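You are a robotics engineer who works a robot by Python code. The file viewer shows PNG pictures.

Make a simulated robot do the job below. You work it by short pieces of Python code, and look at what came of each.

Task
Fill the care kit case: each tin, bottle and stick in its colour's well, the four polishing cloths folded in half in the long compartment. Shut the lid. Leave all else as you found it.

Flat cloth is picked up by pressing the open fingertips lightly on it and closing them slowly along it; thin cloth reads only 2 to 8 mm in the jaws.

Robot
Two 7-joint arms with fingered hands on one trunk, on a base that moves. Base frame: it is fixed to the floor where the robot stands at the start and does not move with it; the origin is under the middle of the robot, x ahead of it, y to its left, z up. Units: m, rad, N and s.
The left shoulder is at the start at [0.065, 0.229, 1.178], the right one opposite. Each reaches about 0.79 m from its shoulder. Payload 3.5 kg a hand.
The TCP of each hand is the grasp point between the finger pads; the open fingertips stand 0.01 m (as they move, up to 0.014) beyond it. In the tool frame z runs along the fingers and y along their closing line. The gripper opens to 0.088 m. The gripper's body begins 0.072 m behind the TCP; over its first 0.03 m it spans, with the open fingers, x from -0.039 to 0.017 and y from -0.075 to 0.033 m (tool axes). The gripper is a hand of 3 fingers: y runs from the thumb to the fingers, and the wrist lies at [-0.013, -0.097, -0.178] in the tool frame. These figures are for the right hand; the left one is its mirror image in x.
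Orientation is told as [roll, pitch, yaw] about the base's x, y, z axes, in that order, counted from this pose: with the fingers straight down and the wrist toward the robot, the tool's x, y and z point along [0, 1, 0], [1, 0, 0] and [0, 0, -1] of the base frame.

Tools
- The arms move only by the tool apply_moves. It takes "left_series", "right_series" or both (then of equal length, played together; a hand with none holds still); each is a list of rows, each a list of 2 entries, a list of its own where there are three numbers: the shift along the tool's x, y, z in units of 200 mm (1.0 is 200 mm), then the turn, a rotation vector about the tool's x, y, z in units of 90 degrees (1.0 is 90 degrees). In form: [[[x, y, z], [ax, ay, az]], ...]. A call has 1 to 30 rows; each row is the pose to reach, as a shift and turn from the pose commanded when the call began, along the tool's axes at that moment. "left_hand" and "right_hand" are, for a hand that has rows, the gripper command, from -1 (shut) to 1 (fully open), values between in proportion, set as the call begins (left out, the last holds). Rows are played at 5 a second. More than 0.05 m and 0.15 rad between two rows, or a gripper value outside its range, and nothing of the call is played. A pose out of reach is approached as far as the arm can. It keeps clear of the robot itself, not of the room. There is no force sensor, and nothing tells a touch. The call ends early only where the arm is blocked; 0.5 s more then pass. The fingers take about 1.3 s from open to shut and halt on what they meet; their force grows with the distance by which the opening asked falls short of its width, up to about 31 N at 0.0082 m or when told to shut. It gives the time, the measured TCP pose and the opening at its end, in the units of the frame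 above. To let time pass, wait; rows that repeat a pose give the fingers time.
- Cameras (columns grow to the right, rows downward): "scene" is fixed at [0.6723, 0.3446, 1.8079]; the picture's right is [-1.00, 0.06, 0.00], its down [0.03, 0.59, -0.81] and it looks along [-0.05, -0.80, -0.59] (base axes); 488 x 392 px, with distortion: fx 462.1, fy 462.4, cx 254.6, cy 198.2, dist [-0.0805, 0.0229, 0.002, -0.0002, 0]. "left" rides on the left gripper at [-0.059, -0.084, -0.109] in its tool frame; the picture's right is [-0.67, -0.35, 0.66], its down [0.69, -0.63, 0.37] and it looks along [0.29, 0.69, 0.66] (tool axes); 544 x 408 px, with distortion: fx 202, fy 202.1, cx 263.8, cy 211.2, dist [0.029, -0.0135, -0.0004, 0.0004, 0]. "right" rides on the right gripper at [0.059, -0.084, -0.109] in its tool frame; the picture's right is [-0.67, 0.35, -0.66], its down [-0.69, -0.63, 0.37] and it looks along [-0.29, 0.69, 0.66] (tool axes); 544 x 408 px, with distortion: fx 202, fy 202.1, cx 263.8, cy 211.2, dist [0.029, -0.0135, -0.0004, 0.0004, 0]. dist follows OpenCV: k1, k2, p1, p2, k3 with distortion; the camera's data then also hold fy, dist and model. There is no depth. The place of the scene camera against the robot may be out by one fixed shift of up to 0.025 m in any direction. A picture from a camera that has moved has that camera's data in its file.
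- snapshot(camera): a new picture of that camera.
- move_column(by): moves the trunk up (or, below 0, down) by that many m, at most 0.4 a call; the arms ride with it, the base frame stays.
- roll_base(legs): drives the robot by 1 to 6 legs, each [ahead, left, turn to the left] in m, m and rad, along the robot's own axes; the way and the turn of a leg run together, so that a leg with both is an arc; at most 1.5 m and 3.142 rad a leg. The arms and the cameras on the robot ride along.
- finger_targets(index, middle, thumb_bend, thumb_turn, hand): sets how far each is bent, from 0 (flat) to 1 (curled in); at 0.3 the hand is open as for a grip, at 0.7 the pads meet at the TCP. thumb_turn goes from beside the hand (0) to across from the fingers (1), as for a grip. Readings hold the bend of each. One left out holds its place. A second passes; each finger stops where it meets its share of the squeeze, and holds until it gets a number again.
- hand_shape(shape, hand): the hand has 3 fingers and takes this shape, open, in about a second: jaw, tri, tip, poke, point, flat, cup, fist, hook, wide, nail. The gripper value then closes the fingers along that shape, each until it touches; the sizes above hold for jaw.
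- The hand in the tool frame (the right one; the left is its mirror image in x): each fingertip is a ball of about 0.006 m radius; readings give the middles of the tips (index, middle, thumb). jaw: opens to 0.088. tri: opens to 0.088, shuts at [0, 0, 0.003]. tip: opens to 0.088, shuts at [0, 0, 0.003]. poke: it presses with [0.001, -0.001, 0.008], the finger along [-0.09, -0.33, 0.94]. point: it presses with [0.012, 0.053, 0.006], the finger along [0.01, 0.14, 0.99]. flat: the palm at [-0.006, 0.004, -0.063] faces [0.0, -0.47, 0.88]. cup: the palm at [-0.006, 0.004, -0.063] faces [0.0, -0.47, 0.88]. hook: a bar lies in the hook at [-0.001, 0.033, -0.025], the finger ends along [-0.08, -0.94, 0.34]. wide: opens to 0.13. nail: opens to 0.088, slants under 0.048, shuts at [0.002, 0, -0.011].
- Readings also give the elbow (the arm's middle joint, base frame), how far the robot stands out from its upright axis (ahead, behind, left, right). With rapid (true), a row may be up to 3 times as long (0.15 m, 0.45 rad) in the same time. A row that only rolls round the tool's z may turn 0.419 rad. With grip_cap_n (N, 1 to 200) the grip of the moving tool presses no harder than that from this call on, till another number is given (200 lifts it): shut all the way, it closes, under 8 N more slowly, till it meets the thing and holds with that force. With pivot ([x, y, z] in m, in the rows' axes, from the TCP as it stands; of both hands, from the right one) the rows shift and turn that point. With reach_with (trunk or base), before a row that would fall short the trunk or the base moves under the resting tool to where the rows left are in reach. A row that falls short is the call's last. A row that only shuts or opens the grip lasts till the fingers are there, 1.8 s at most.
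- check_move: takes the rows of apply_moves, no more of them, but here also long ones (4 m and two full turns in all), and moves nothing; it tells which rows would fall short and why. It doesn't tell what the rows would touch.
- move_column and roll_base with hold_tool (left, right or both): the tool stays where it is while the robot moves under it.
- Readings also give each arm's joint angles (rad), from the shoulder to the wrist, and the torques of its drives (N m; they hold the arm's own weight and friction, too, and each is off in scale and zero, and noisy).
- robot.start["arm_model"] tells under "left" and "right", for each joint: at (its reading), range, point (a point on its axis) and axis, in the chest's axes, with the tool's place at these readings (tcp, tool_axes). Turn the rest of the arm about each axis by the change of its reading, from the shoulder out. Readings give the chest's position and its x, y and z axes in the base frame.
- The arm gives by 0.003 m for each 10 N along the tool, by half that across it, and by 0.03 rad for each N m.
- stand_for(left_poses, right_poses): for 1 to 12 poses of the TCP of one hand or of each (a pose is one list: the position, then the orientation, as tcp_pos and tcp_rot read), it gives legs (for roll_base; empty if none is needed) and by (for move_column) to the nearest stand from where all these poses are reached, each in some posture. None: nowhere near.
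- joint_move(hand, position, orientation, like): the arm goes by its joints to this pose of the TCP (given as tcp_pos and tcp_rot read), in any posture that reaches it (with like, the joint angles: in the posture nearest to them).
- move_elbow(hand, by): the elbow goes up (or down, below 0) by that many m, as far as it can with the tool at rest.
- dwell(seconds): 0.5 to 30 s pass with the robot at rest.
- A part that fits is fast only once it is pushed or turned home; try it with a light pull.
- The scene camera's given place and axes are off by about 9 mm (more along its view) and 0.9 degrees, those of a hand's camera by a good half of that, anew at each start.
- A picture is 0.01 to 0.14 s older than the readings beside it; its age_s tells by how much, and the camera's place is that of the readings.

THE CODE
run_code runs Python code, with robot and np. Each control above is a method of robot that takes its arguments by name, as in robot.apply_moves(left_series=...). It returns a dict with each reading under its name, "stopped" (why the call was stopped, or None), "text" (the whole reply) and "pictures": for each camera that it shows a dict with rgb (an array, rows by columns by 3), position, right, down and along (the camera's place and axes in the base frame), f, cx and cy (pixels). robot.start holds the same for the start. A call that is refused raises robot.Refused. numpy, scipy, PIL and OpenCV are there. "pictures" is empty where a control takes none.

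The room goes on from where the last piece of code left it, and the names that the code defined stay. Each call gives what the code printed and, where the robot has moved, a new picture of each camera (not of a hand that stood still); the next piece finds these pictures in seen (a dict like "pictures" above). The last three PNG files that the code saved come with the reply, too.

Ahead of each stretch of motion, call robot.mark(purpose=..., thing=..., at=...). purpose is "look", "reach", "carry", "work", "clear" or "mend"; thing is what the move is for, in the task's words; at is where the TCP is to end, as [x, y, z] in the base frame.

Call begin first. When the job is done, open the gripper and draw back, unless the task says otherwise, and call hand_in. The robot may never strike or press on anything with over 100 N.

Request:
begin()

```text
The code runs in /workdir/runs/start0.
clock: 0.0
left_tcp_pos: [0.403, -0.0476, 1.3488]
left_tcp_rot: [0.0, 0.002, 0.0]
left_grip_width: 0.0876
left_shape: jaw
left_bend: [0.3, 0.3, 0.3, 0.97]
left_fingertips: [[-0.0052, 0.0491, 0.002], [0.0095, 0.0504, 0.0026], [0.0007, -0.0503, 0.0015]]
left_joint angles: [2.698, 0.661, -1.501, 1.328, 2.597, -2.004, 1.906]
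left_joint torques: [9.12, 4.95, 3.22, -4.39, -0.35, -0.04, 0.09]
left_elbow: [0.226, 0.227, 1.435]
right_tcp_pos: [0.3159, -0.4556, 1.2432]
right_tcp_rot: [0.0, 0.002, 0.002]
right_grip_width: 0.0876
right_shape: jaw
right_bend: [0.3, 0.3, 0.3, 0.97]
right_fingertips: [[0.0048, 0.0488, 0.0021], [-0.0089, 0.0499, 0.0036], [-0.0002, -0.0496, 0.0004]]
right_joint angles: [2.452, 0.316, 1.464, 1.969, -0.915, -2.314, -0.942]
right_joint torques: [8.96, -1.07, -4.38, -3.44, 0.25, 0.29, 0.17]
right_elbow: [0.289, -0.193, 1.38]
trunk travel left (down, up): [-0.225, 0.23]
robot x, y, heading: [0.0006, -0.0035, -0.001]
stands out: [0.47, 0.26, 0.3, 0.53]
chest position: [0.0152, -0.001, 1.148]
chest axes: [[0.9898, 0.0001, -0.1423], [0.0, 1.0, 0.0009], [0.1423, -0.0009, 0.9898]]
at 0 s; pictures: scene, right, left
```

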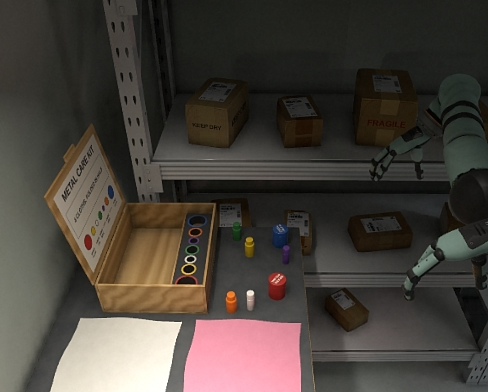

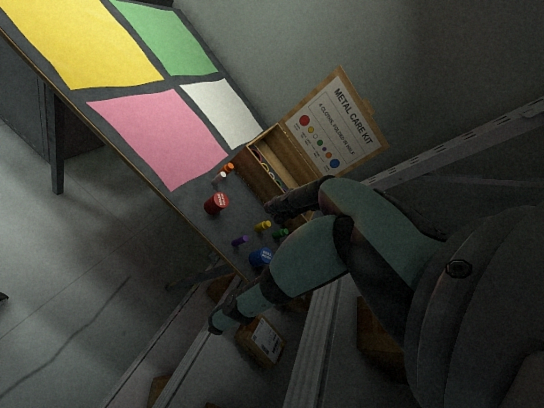

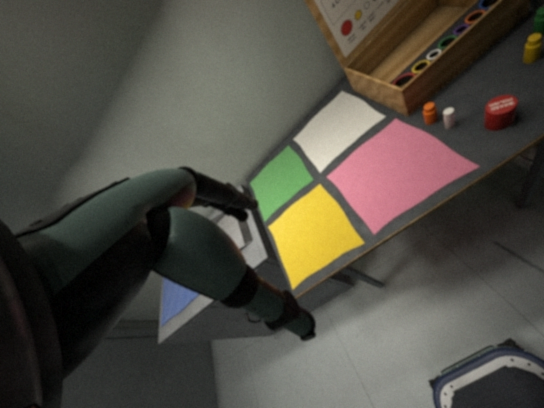

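```python
import numpy as np, cv2, os, json
from PIL import Image
print(os.getcwd())
S=robot.start
print(S.keys())
for k,p in S['pictures'].items():
    print(k,{a:(b if a!='rgb' else b.shape) for a,b in p.items()})
print(S['arm_model'])
def up(img,f=3,box=None,gamma=1.0):
    a=img
    if box: a=a[box[1]:box[3],box[0]:box[2]]
    a=(255*(a/255.0)**gamma).astype(np.uint8)
    return cv2.resize(a,None,fx=f,fy=f,interpolation=cv2.INTER_CUBIC)
def save(a,name): Image.fromarray(a).save(name)
save(up(S['pictures']['scene']['rgb'],3,gamma=0.7),'s.png')
save(up(S['pictures']['left']['rgb'],3,gamma=0.7),'l.png')
save(up(S['pictures']['right']['rgb'],3,gamma=0.7),'r.png')
```

```text
/workdir/runs/start0
dict_keys(['stopped', 'text', 'clock', 'left_tcp_pos', 'left_tcp_rot', 'left_grip_width', 'left_shape', 'left_bend', 'left_fingertips', 'left_joint angles', 'left_joint torques', 'left_elbow', 'right_tcp_pos', 'right_tcp_rot', 'right_grip_width', 'right_shape', 'right_bend', 'right_fingertips', 'right_joint angles', 'right_joint torques', 'right_elbow', 'trunk travel left (down, up)', 'robot x, y, heading', 'stands out', 'chest position', 'chest axes', 'pictures', 'arm_model'])
scene {'position': array([0.6723, 0.3446, 1.8079]), 'right': array([-0.9983,  0.0589,  0.    ]), 'down': array([ 0.0349,  0.5909, -0.806 ]), 'along': array([-0.0475, -0.8046, -0.5919]), 'f': 462.1, 'cx': 254.6, 'cy': 198.2, 'fy': 462.4, 'dist': array([-0.0805,  0.0229,  0.002 , -0.0002,  0.    ]), 'model': 'radial', 'age_s': 0.041, 'rgb': (392, 488, 3)}
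right {'position': array([ 0.2327, -0.3962,  1.3536]), 'right': array([ 0.3505, -0.6694,  0.6551]), 'down': array([-0.6286, -0.6867, -0.3652]), 'along': array([ 0.6943, -0.2838, -0.6614]), 'f': 202.0, 'cx': 263.8, 'cy': 211.2, 'fy': 202.1, 'dist': array([ 0.029 , -0.0135, -0.0004,  0.0004,  0.    ]), 'model': 'radial', 'age_s': 0.045, 'rgb': (408, 544, 3)}
left {'position': array([ 0.3195, -0.1066,  1.4587]), 'right': array([-0.3486, -0.6701, -0.6553]), 'down': array([-0.6303,  0.6851, -0.3653]), 'along': array([ 0.6937,  0.2857, -0.6612]), 'f': 202.0, 'cx': 263.8, 'cy': 211.2, 'fy': 202.1, 'dist': array([ 0.029 , -0.0135, -0.0004,  0.0004,  0.    ]), 'model': 'radial', 'age_s': 0.045, 'rgb': (408, 544, 3)}
{'left': {'at': [2.6988, 0.66148, -1.50046, 1.32785, 2.59792, -2.00451, 1.9066], 'range': [[-1.15192, 2.96706], [-0.40143, 2.56563], [-2.56563, 2.56563], [0.03491, 2.51327], [-2.86234, 2.86234], [-2.86234, 2.86234], [-3.00197, 3.00197]], 'point': [[0.0369, 0.174, 0.0007], [0.0454, 0.2302, 0.0369], [0.0814, 0.2383, 0.1194], [0.1679, 0.2283, 0.3135], [0.195, 0.1513, 0.364], [0.2301, -0.0322, 0.4177], [0.2692, -0.0322, 0.379]], 'axis': [[0.0006, -0.9556, -0.2947], [-0.9046, -0.1262, 0.4072], [-0.3985, -0.0888, -0.9129], [0.913, 0.0563, -0.404], [-0.1806, 0.9439, -0.2765], [-0.9308, 0.2846, -0.2295], [-0.7104, 0.0014, 0.7038]], 'slides': [False, False, False, False, False, False, False], 'tcp': [0.3515, -0.0452, 0.2557], 'tool_axes': [[-0.0003, 1.0, -0.0023], [0.9896, 0.0006, 0.1439], [0.1439, -0.0022, -0.9896]]}, 'right': {'at': [2.45149, 0.31538, 1.46485, 1.96891, -0.91455, -2.31413, -0.9423], 'range': [[-1.15192, 2.96706], [-0.40143, 2.56563], [-2.56563, 2.56563], [0.03491, 2.51327], [-2.86234, 2.86234], [-2.86234, 2.86234], [-3.00197, 3.00197]], 'point': [[0.0369, -0.172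, 0.001], [0.0495, -0.2289, 0.0348], [0.1068, -0.2096, 0.1019], [0.2379, -0.1915, 0.2685], [0.2235, -0.2825, 0.2951], [0.1591, -0.4659, 0.3014], [0.1982, -0.4659, 0.2627]], 'axis': [[-0.0009, -0.9551, 0.2964], [0.7727, -0.1888, -0.606], [0.6347, 0.2137, 0.7426], [0.7673, -0.2891, -0.5725], [-0.3312, -0.943, 0.0324], [-0.137, -0.5114, -0.8484], [0.7104, -0.0009, -0.7038]], 'slides': [False, False, False, False, False, False, False], 'tcp': [0.2805, -0.4534, 0.1393], 'tool_axes': [[-0.0012, 1.0, -0.0024], [0.9896, 0.0016, 0.1438], [0.1438, -0.0022, -0.9896]]}}
at 0 s; pictures: s.png, l.png, r.png
```

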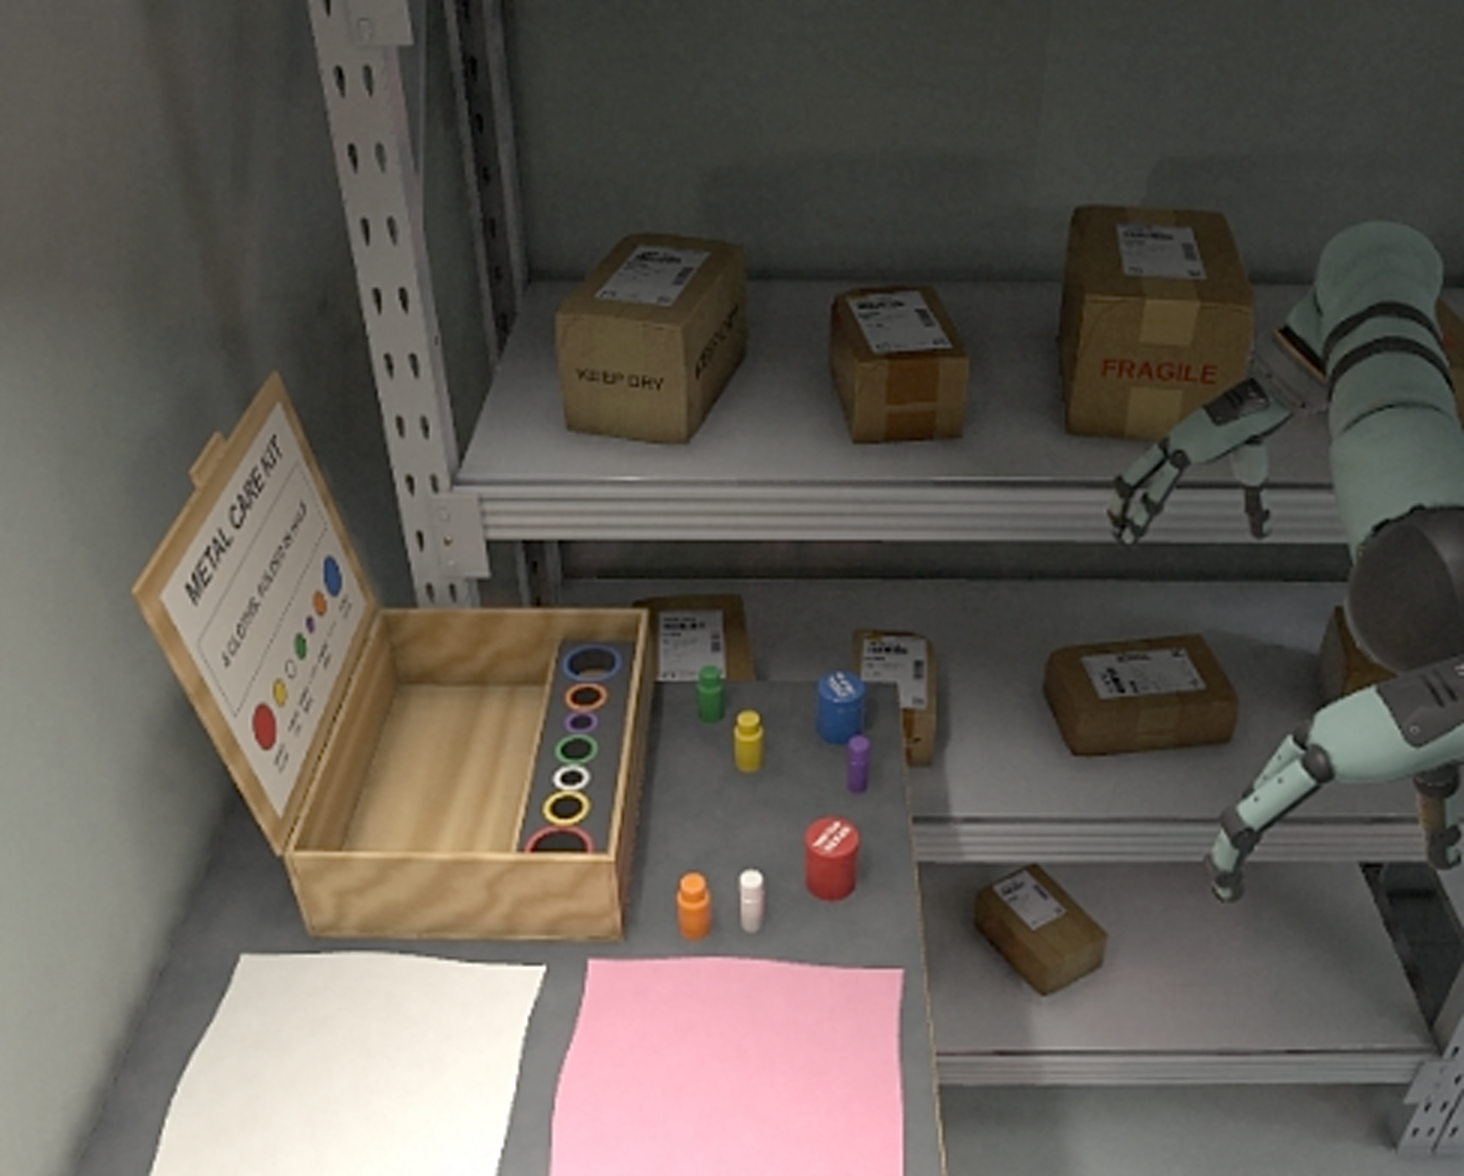

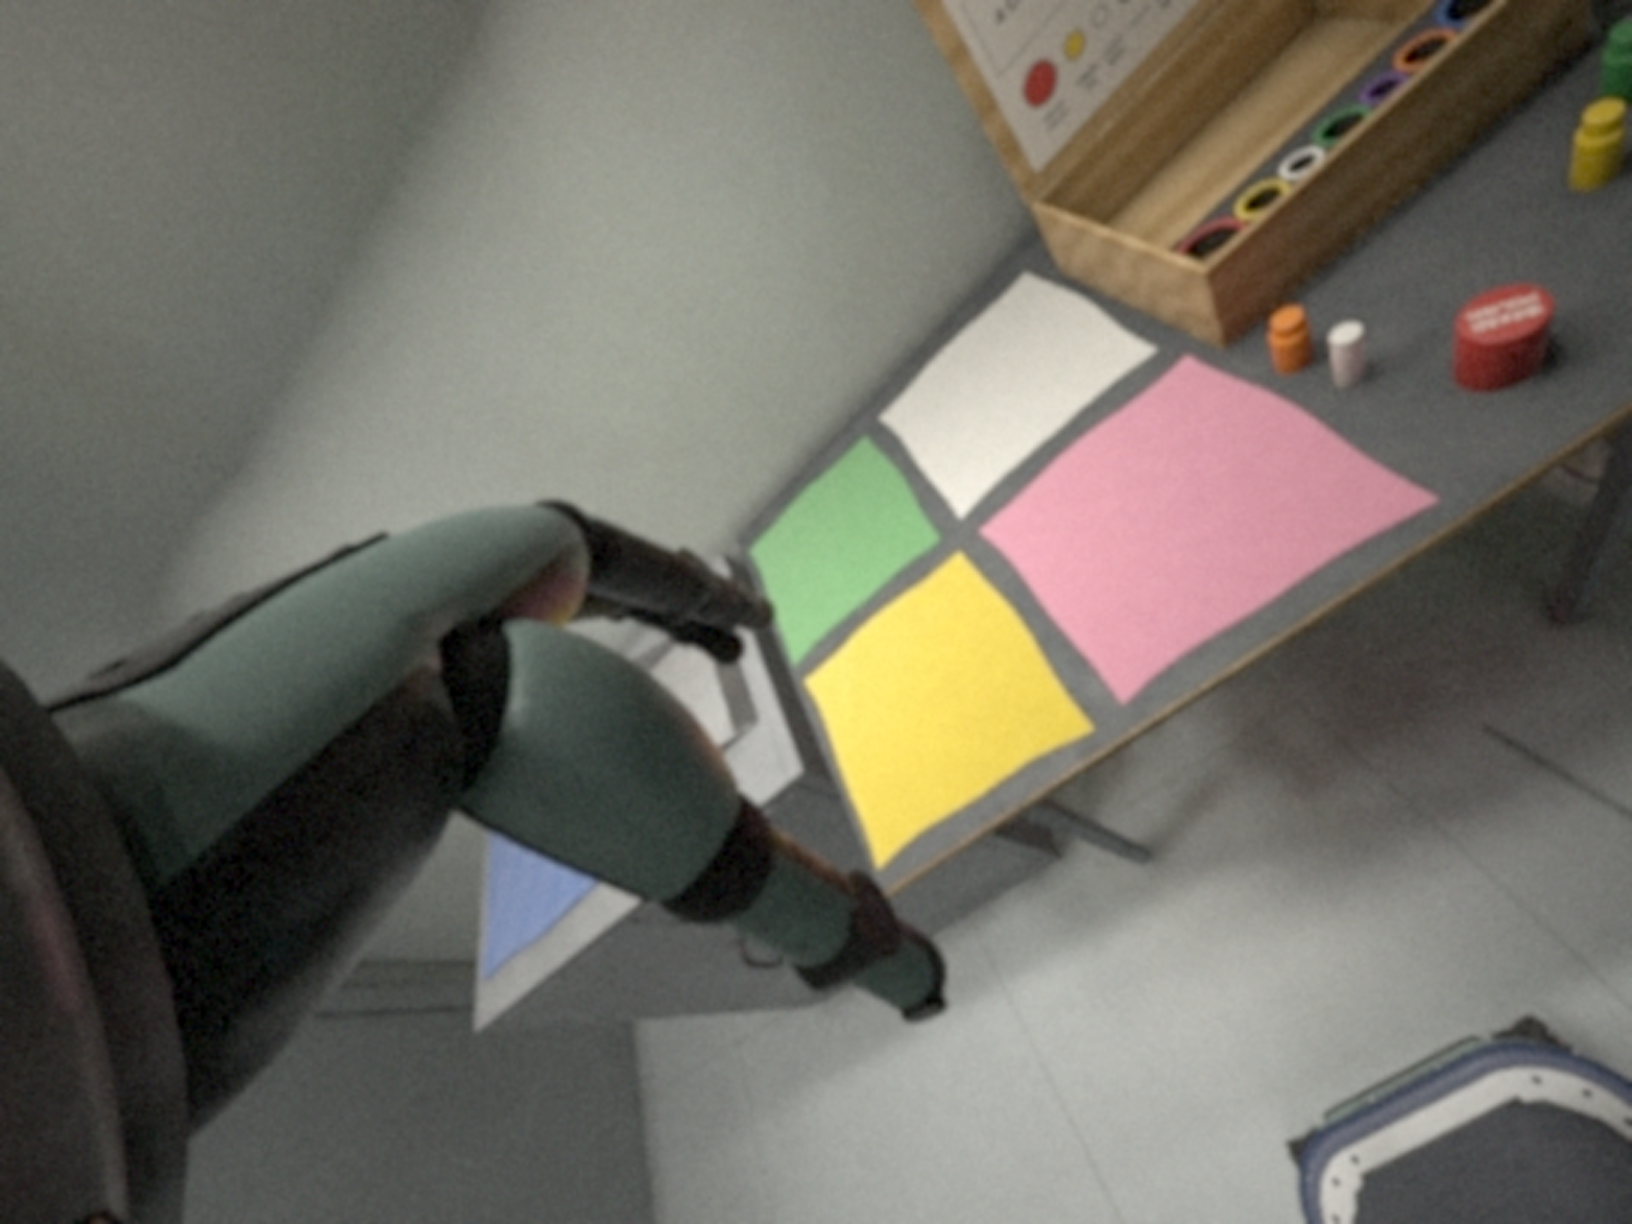

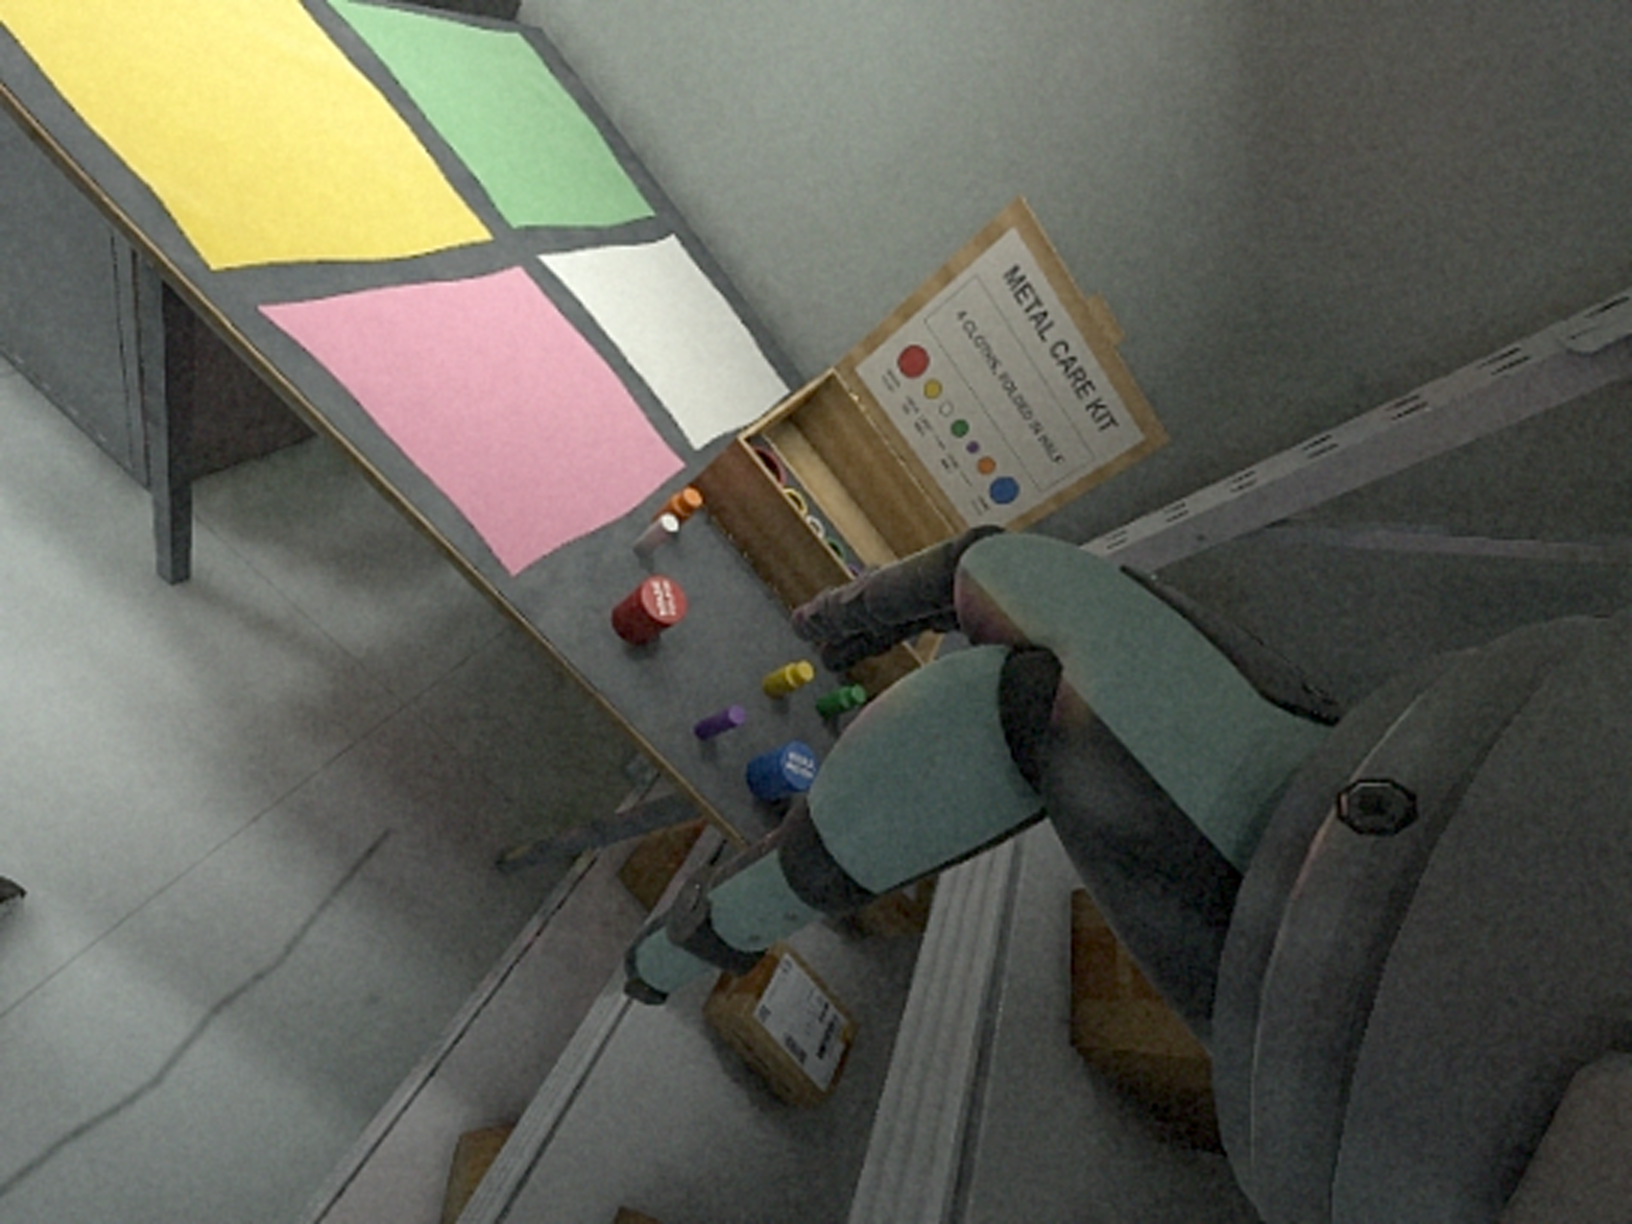

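```python
from scipy.spatial.transform import Rotation as Rot
from scipy.optimize import least_squares
def camR(p): return np.stack([p['right'],p['down'],p['along']],1)
def Kd(p): return np.array([[p['f'],0,p['cx']],[0,p['fy'],p['cy']],[0,0,1.]]),np.array(p['dist'],float)
def ray(p,uv):
    K,d=Kd(p)
    n=cv2.undistortPointsIter(np.array(uv,float).reshape(-1,1,2),K,d,None,None,(3,50,1e-9)).reshape(-1,2)
    r=np.c_[n,np.ones(len(n))]@camR(p).T
    r/=np.linalg.norm(r,axis=1,keepdims=True)
    return r if np.ndim(uv)>1 else r[0]
def proj(p,X):
    X=np.array(X,float); one=X.ndim==1
    X=X.reshape(-1,3)
    c=(X-p['position'])@camR(p)
    x=c[:,0]/c[:,2]; y=c[:,1]/c[:,2]
    k1,k2,p1,p2,k3=p['dist']; r2=x*x+y*y
    f=1+k1*r2+k2*r2**2+k3*r2**3
    xd=x*f+2*p1*x*y+p2*(r2+2*x*x); yd=y*f+p1*(r2+2*y*y)+2*p2*x*y
    o=np.c_[p['f']*xd+p['cx'],p['fy']*yd+p['cy']]
    return o[0] if one else o
def onz(p,uv,z):
    r=ray(p,uv)
    if r.ndim==1: return p['position']+r*(z-p['position'][2])/r[2]
    return p['position']+r*((z-p['position'][2])/r[:,2])[:,None]
def tri(obs):
    A=np.zeros((3,3));b=np.zeros(3)
    for p,uv in obs:
        r=ray(p,uv);M=np.eye(3)-np.outer(r,r);A+=M;b+=M@p['position']
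    X=np.linalg.solve(A,b)
    return X,[np.round(proj(p,X)-uv,1) for p,uv in obs]
def U(u,v,f=3,o=(0,0)): return np.array([(u+.5)/f-.5+o[0],(v+.5)/f-.5+o[1]])
P0=S['pictures']; sc,lc,rc=P0['scene'],P0['left'],P0['right']
np.set_printoptions(precision=4,suppress=True,linewidth=160)
pts={'pinkNR':dict(s=(903,969),l=(1439,498),r=(513,575)),
'pinkFR':dict(s=(589,959),l=(1188,355),r=(685,465)),
'pinkFL':dict(l=(979,529),r=(520,267)),
'pinkNL':dict(l=(1122,705),r=(259,307)),
'whiteNR':dict(s=(546,966),l=(1158,349),r=(697,450)),
'whiteFR':dict(s=(241,955),l=(1025,272)),
'whiteFL':dict(l=(879,417),r=(675,235)),
'whiteNL':dict(l=(961,519),r=(538,257)),
'yelNR':dict(l=(1094,730),r=(213,269)),
'yelFR':dict(l=(960,550),r=(493,238)),
'grNR':dict(l=(940,538),r=(513,227)),
'grFR':dict(l=(866,436),r=(655,215)),
'grFL':dict(l=(749,552),r=(520,33)),
'caseNLtop':dict(s=(612,858),l=(1210,266),r=(739,435)),
'caseNLbot':dict(s=(622,939),l=(1225,347)),
'caseFLtop':dict(s=(287,855),l=(1035,205),r=(835,370)),
'caseNRtop':dict(s=(653,609),r=(922,668)),
'lidL':dict(s=(134,590),r=(1021,197)),
'lidR':dict(s=(276,372),r=(1169,439)),
'redtop':dict(s=(832,835),l=(1505,311),r=(664,601)),
'whitetop':dict(s=(751,877),l=(1347,332),r=(668,524)),
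'orangetop':dict(s=(693,882),l=(1289,316),r=(690,498)),
'yeltop':dict(s=(749,719),l=(1608,110),r=(803,671)),
'greentop':dict(s=(710,673),r=(856,695)),
'purpletop':dict(s=(859,742),r=(736,715)),
'bluetop':dict(s=(841,687),r=(800,765)),
}
cm={'s':sc,'l':lc,'r':rc}
for k,d in pts.items():
    X,e=tri([(cm[c],U(*uv)) for c,uv in d.items()])
    print(k,X,e)
```

```text
pinkNR [ 0.5188 -0.354   0.9148] [array([0.8, 1.9]), array([ 2.1, -0.9]), array([ 1.4, -0.9])]
pinkFR [ 0.7695 -0.3812  0.9109] [array([0.8, 2.1]), array([ 0.9, -0.3]), array([ 1.5, -0.5])]
pinkFL [ 0.8048 -0.1325  0.898 ] [array([0.3, 0.8]), array([ 0.9, -0.2])]
pinkNL [ 0.5498 -0.1053  0.8989] [array([-0.2, -0.4]), array([-0.6,  0. ])]
whiteNR [ 0.8042 -0.3777  0.909 ] [array([0.7, 2.1]), array([ 0.8, -0.4]), array([ 1.3, -0.5])]
whiteFR [ 1.0551 -0.4014  0.9135] [array([0.1, 0.6]), array([ 0.1, -0.5])]
whiteFL [ 1.0958 -0.1543  0.899 ] [array([0.2, 0.5]), array([ 0.5, -0.2])]
whiteNL [ 0.8382 -0.1278  0.8968] [array([0.2, 0.4]), array([ 0.5, -0.1])]
yelNR [ 0.5469 -0.0737  0.9   ] [array([-0.1, -0.2]), array([-0.4,  0. ])]
yelFR [ 0.7992 -0.1017  0.9017] [array([0.2, 0.6]), array([ 0.8, -0.2])]
grNR [ 0.8362 -0.0955  0.9008] [array([0.2, 0.5]), array([ 0.6, -0.2])]
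grFR [ 1.0884 -0.1226  0.8988] [array([0.2, 0.5]), array([ 0.5, -0.2])]
grFL [1.1294 0.1353 0.8905] [array([-0., -0.]), array([-0.1, -0. ])]
caseNLtop [ 0.7439 -0.4002  1.0072] [array([1.3, 2.1]), array([-0.2,  0.3]), array([ 2.2, -0. ])]
caseNLbot [ 0.7436 -0.3967  0.9188] [array([0.4, 1.2]), array([ 0.3, -1.2])]
caseFLtop [ 1.0031 -0.4225  1.0021] [array([0.2, 1.8]), array([ 0.6, -0.4]), array([ 0.9, -0.4])]
caseNRtop [ 0.7137 -0.7056  1.01  ] [array([1., 4.]), array([ 3.8, -0. ])]
lidL [ 1.0566 -0.4279  1.2562] [array([0.4, 2.8]), array([ 2. , -0.4])]
lidR [ 1.0314 -0.7425  1.2573] [array([-0.1,  2.9]), array([ 2.5, -0.2])]
redtop [ 0.5668 -0.4515  0.9654] [array([1.1, 2.9]), array([ 2.4, -0.9]), array([ 2.6, -0.9])]
whitetop [ 0.636  -0.4109  0.9636] [array([1.2, 3. ]), array([ 1.9, -0.7]), array([ 2.5, -0.9])]
orangetop [ 0.6827 -0.4092  0.9632] [array([1.1, 2.9]), array([ 1.4, -0.2]), array([ 2.6, -0.8])]
yeltop [ 0.6276 -0.6002  0.9635] [array([1.2, 3.1]), array([ 0.5, -0.1]), array([ 3.1, -0.4])]
greentop [ 0.6613 -0.671   0.9602] [array([1.2, 3.2]), array([ 3.1, -0.1])]
purpletop [ 0.5304 -0.5603  0.9676] [array([1.7, 2.8]), array([ 3.5, -0.4])]
bluetop [ 0.5392 -0.6381  0.9661] [array([1.4, 2.8]), array([ 3.3, -0.2])]
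at 0 s; pictures: none, as the robot has not moved
```

```python
def snap(cam,n=1):
    acc=None
    for i in range(n):
        r=robot.snapshot(camera=cam)
        p=r['pictures'][cam]
        acc=p['rgb'].astype(float) if acc is None else acc+p['rgb']
    p=dict(p); p['rgb']=acc/n
    return p
sc=snap('scene',6); lc=snap('left',6); rc=snap('right',6)
r=robot.snapshot(camera='scene'); print(r['text'])
save(up(sc['rgb'],8,(160,195,320,325),0.7),'s.png')
save(up(sc['rgb'],8,(360,110,488,320),0.6),'l.png')
save(up(rc['rgb'],7,(190,50,400,290),0.6),'r.png')
print(sc['position'],lc['position'],rc['position'])
```

```text
taken
[0.6723 0.3446 1.8079] [ 0.3195 -0.1066  1.4587] [ 0.2327 -0.3962  1.3536]
at 0 s; pictures: s.png, l.png, r.png
```

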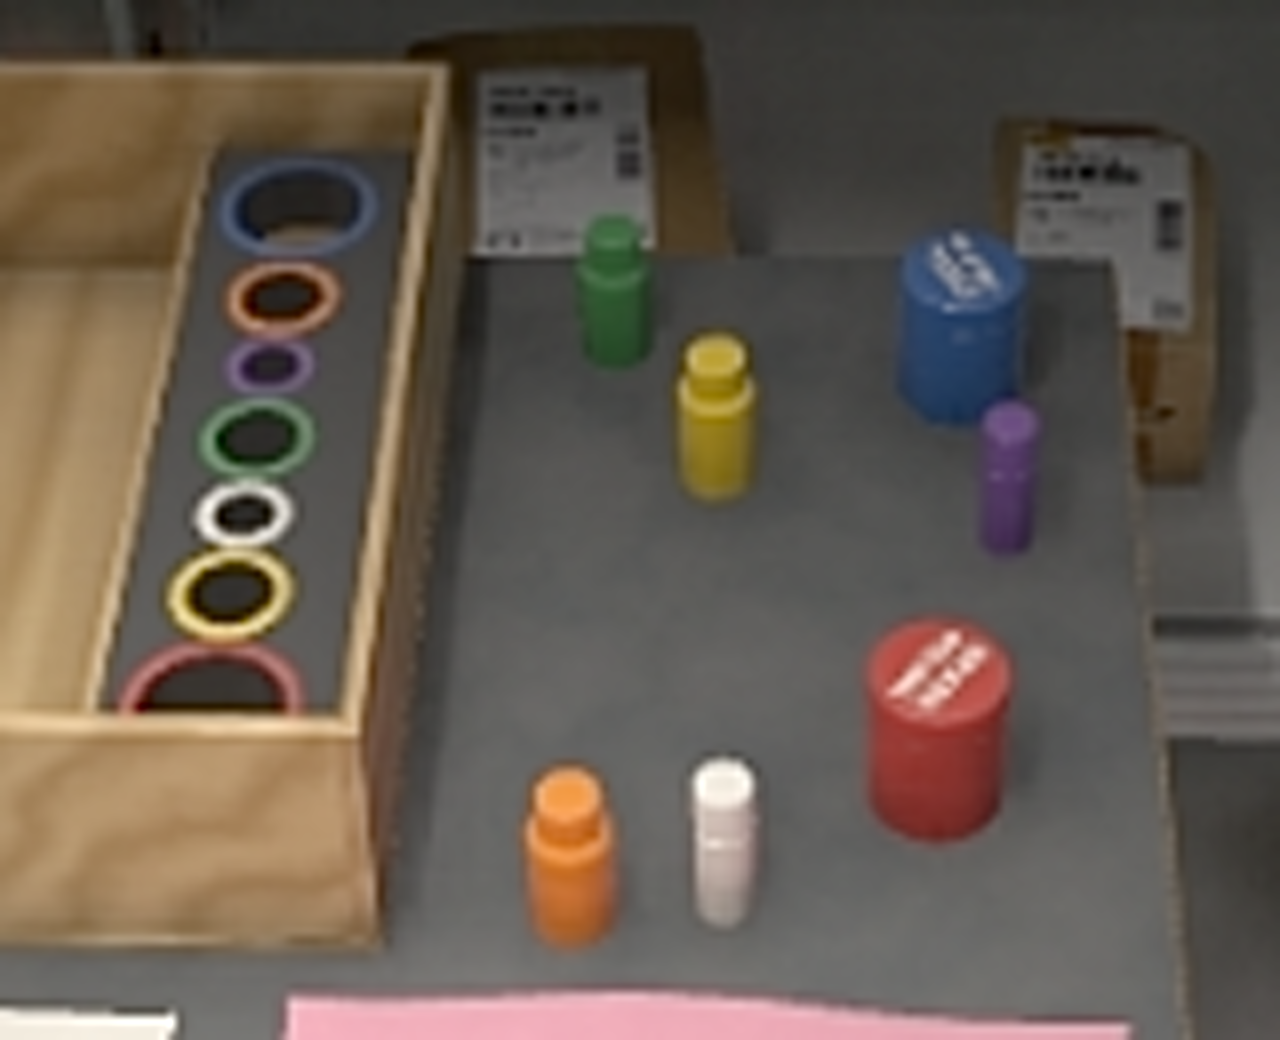

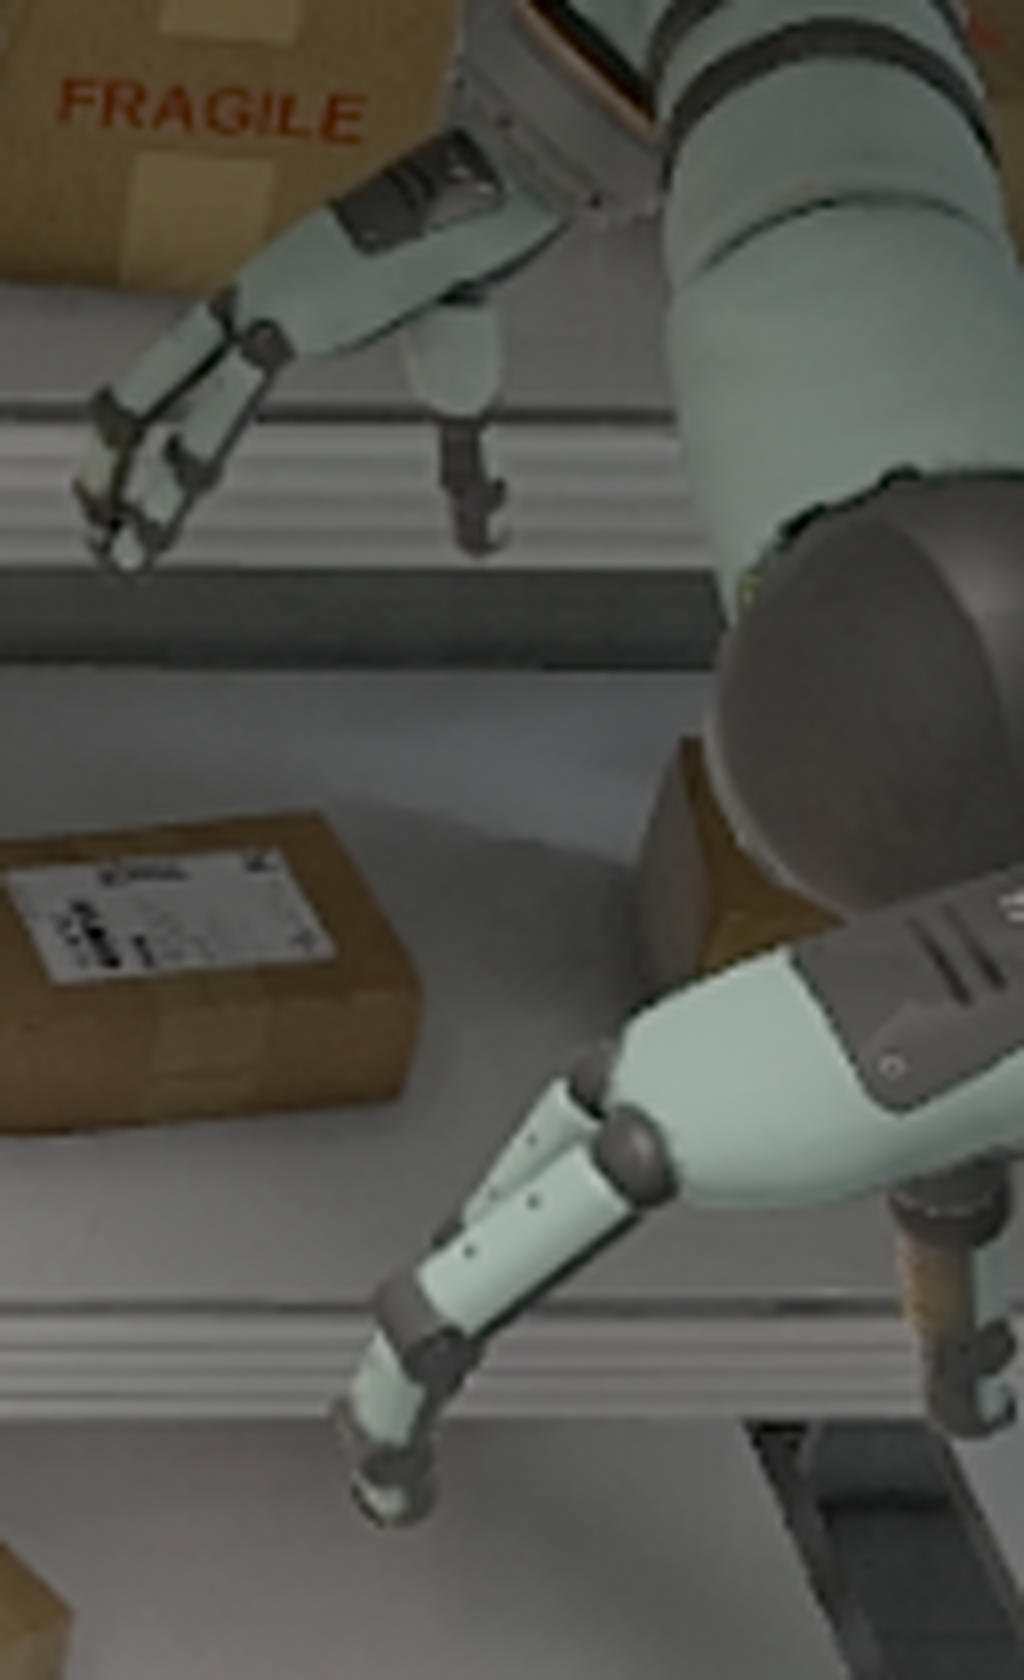

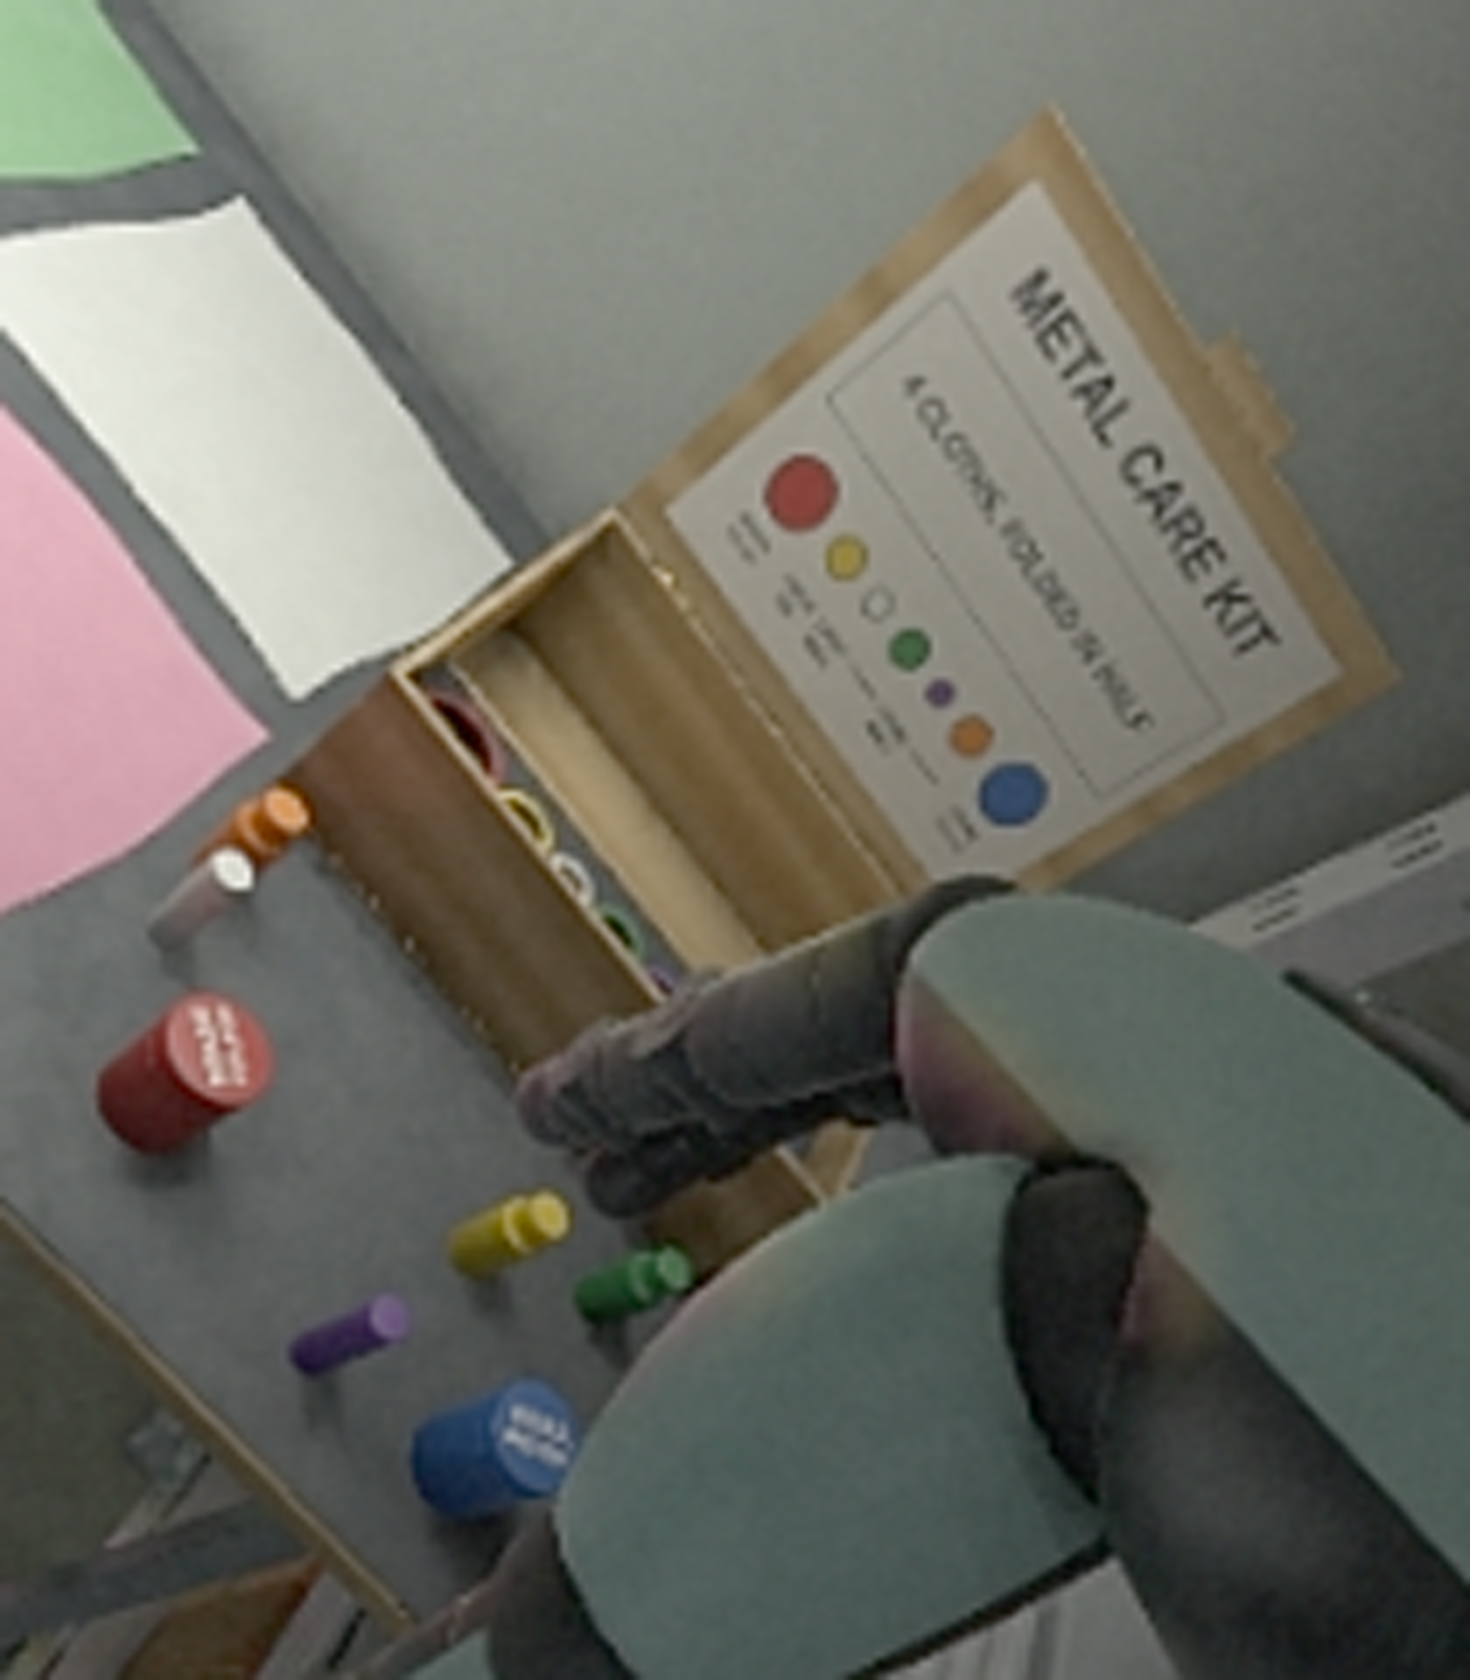

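```python
R0=np.array([[0,1,0],[1,0,0],[0,0,-1.]]).T   # columns tool x,y,z
def rpy2R(rpy): return Rot.from_euler('xyz',rpy).as_matrix()@R0
def R2rpy(R): return Rot.from_matrix(R@R0.T).as_euler('xyz')
def tcp(r,h): return np.array(r[h+'_tcp_pos'],float),rpy2R(r[h+'_tcp_rot'])
def tips(r,h):
    p,R=tcp(r,h); return p+np.array(r[h+'_fingertips'])@R.T
def draw(p,items,f=3,box=None,gamma=0.7,rad=3):
    im=up(p['rgb'],f,box,gamma).copy(); o=np.array(box[:2]) if box else np.zeros(2)
    for it in items:
        X=np.array(it[0],float); col=it[1]
        uv=((proj(p,X)-o+.5)*f-.5)
        if uv.ndim==1:
            if np.all(np.abs(uv)<1e4): cv2.circle(im,tuple(int(round(a)) for a in uv),rad,col,1,cv2.LINE_AA)
        else:
            if np.all(np.abs(uv)<1e5): cv2.polylines(im,[np.round(uv*16).astype(np.int32)],False,col,1,cv2.LINE_AA,4)
    return im
it=[(t,(255,0,0)) for h in('left','right') for t in tips(S,h)]
save(draw(sc,it,8,(360,110,488,320),0.6,rad=12),'s.png')
save(draw(lc,it,8,(200,160,340,350),0.5,rad=12),'l.png')
save(draw(rc,it,8,(195,160,335,350),0.5,rad=12),'r.png')
```

```text
at 0 s; pictures: s.png, l.png, r.png
```

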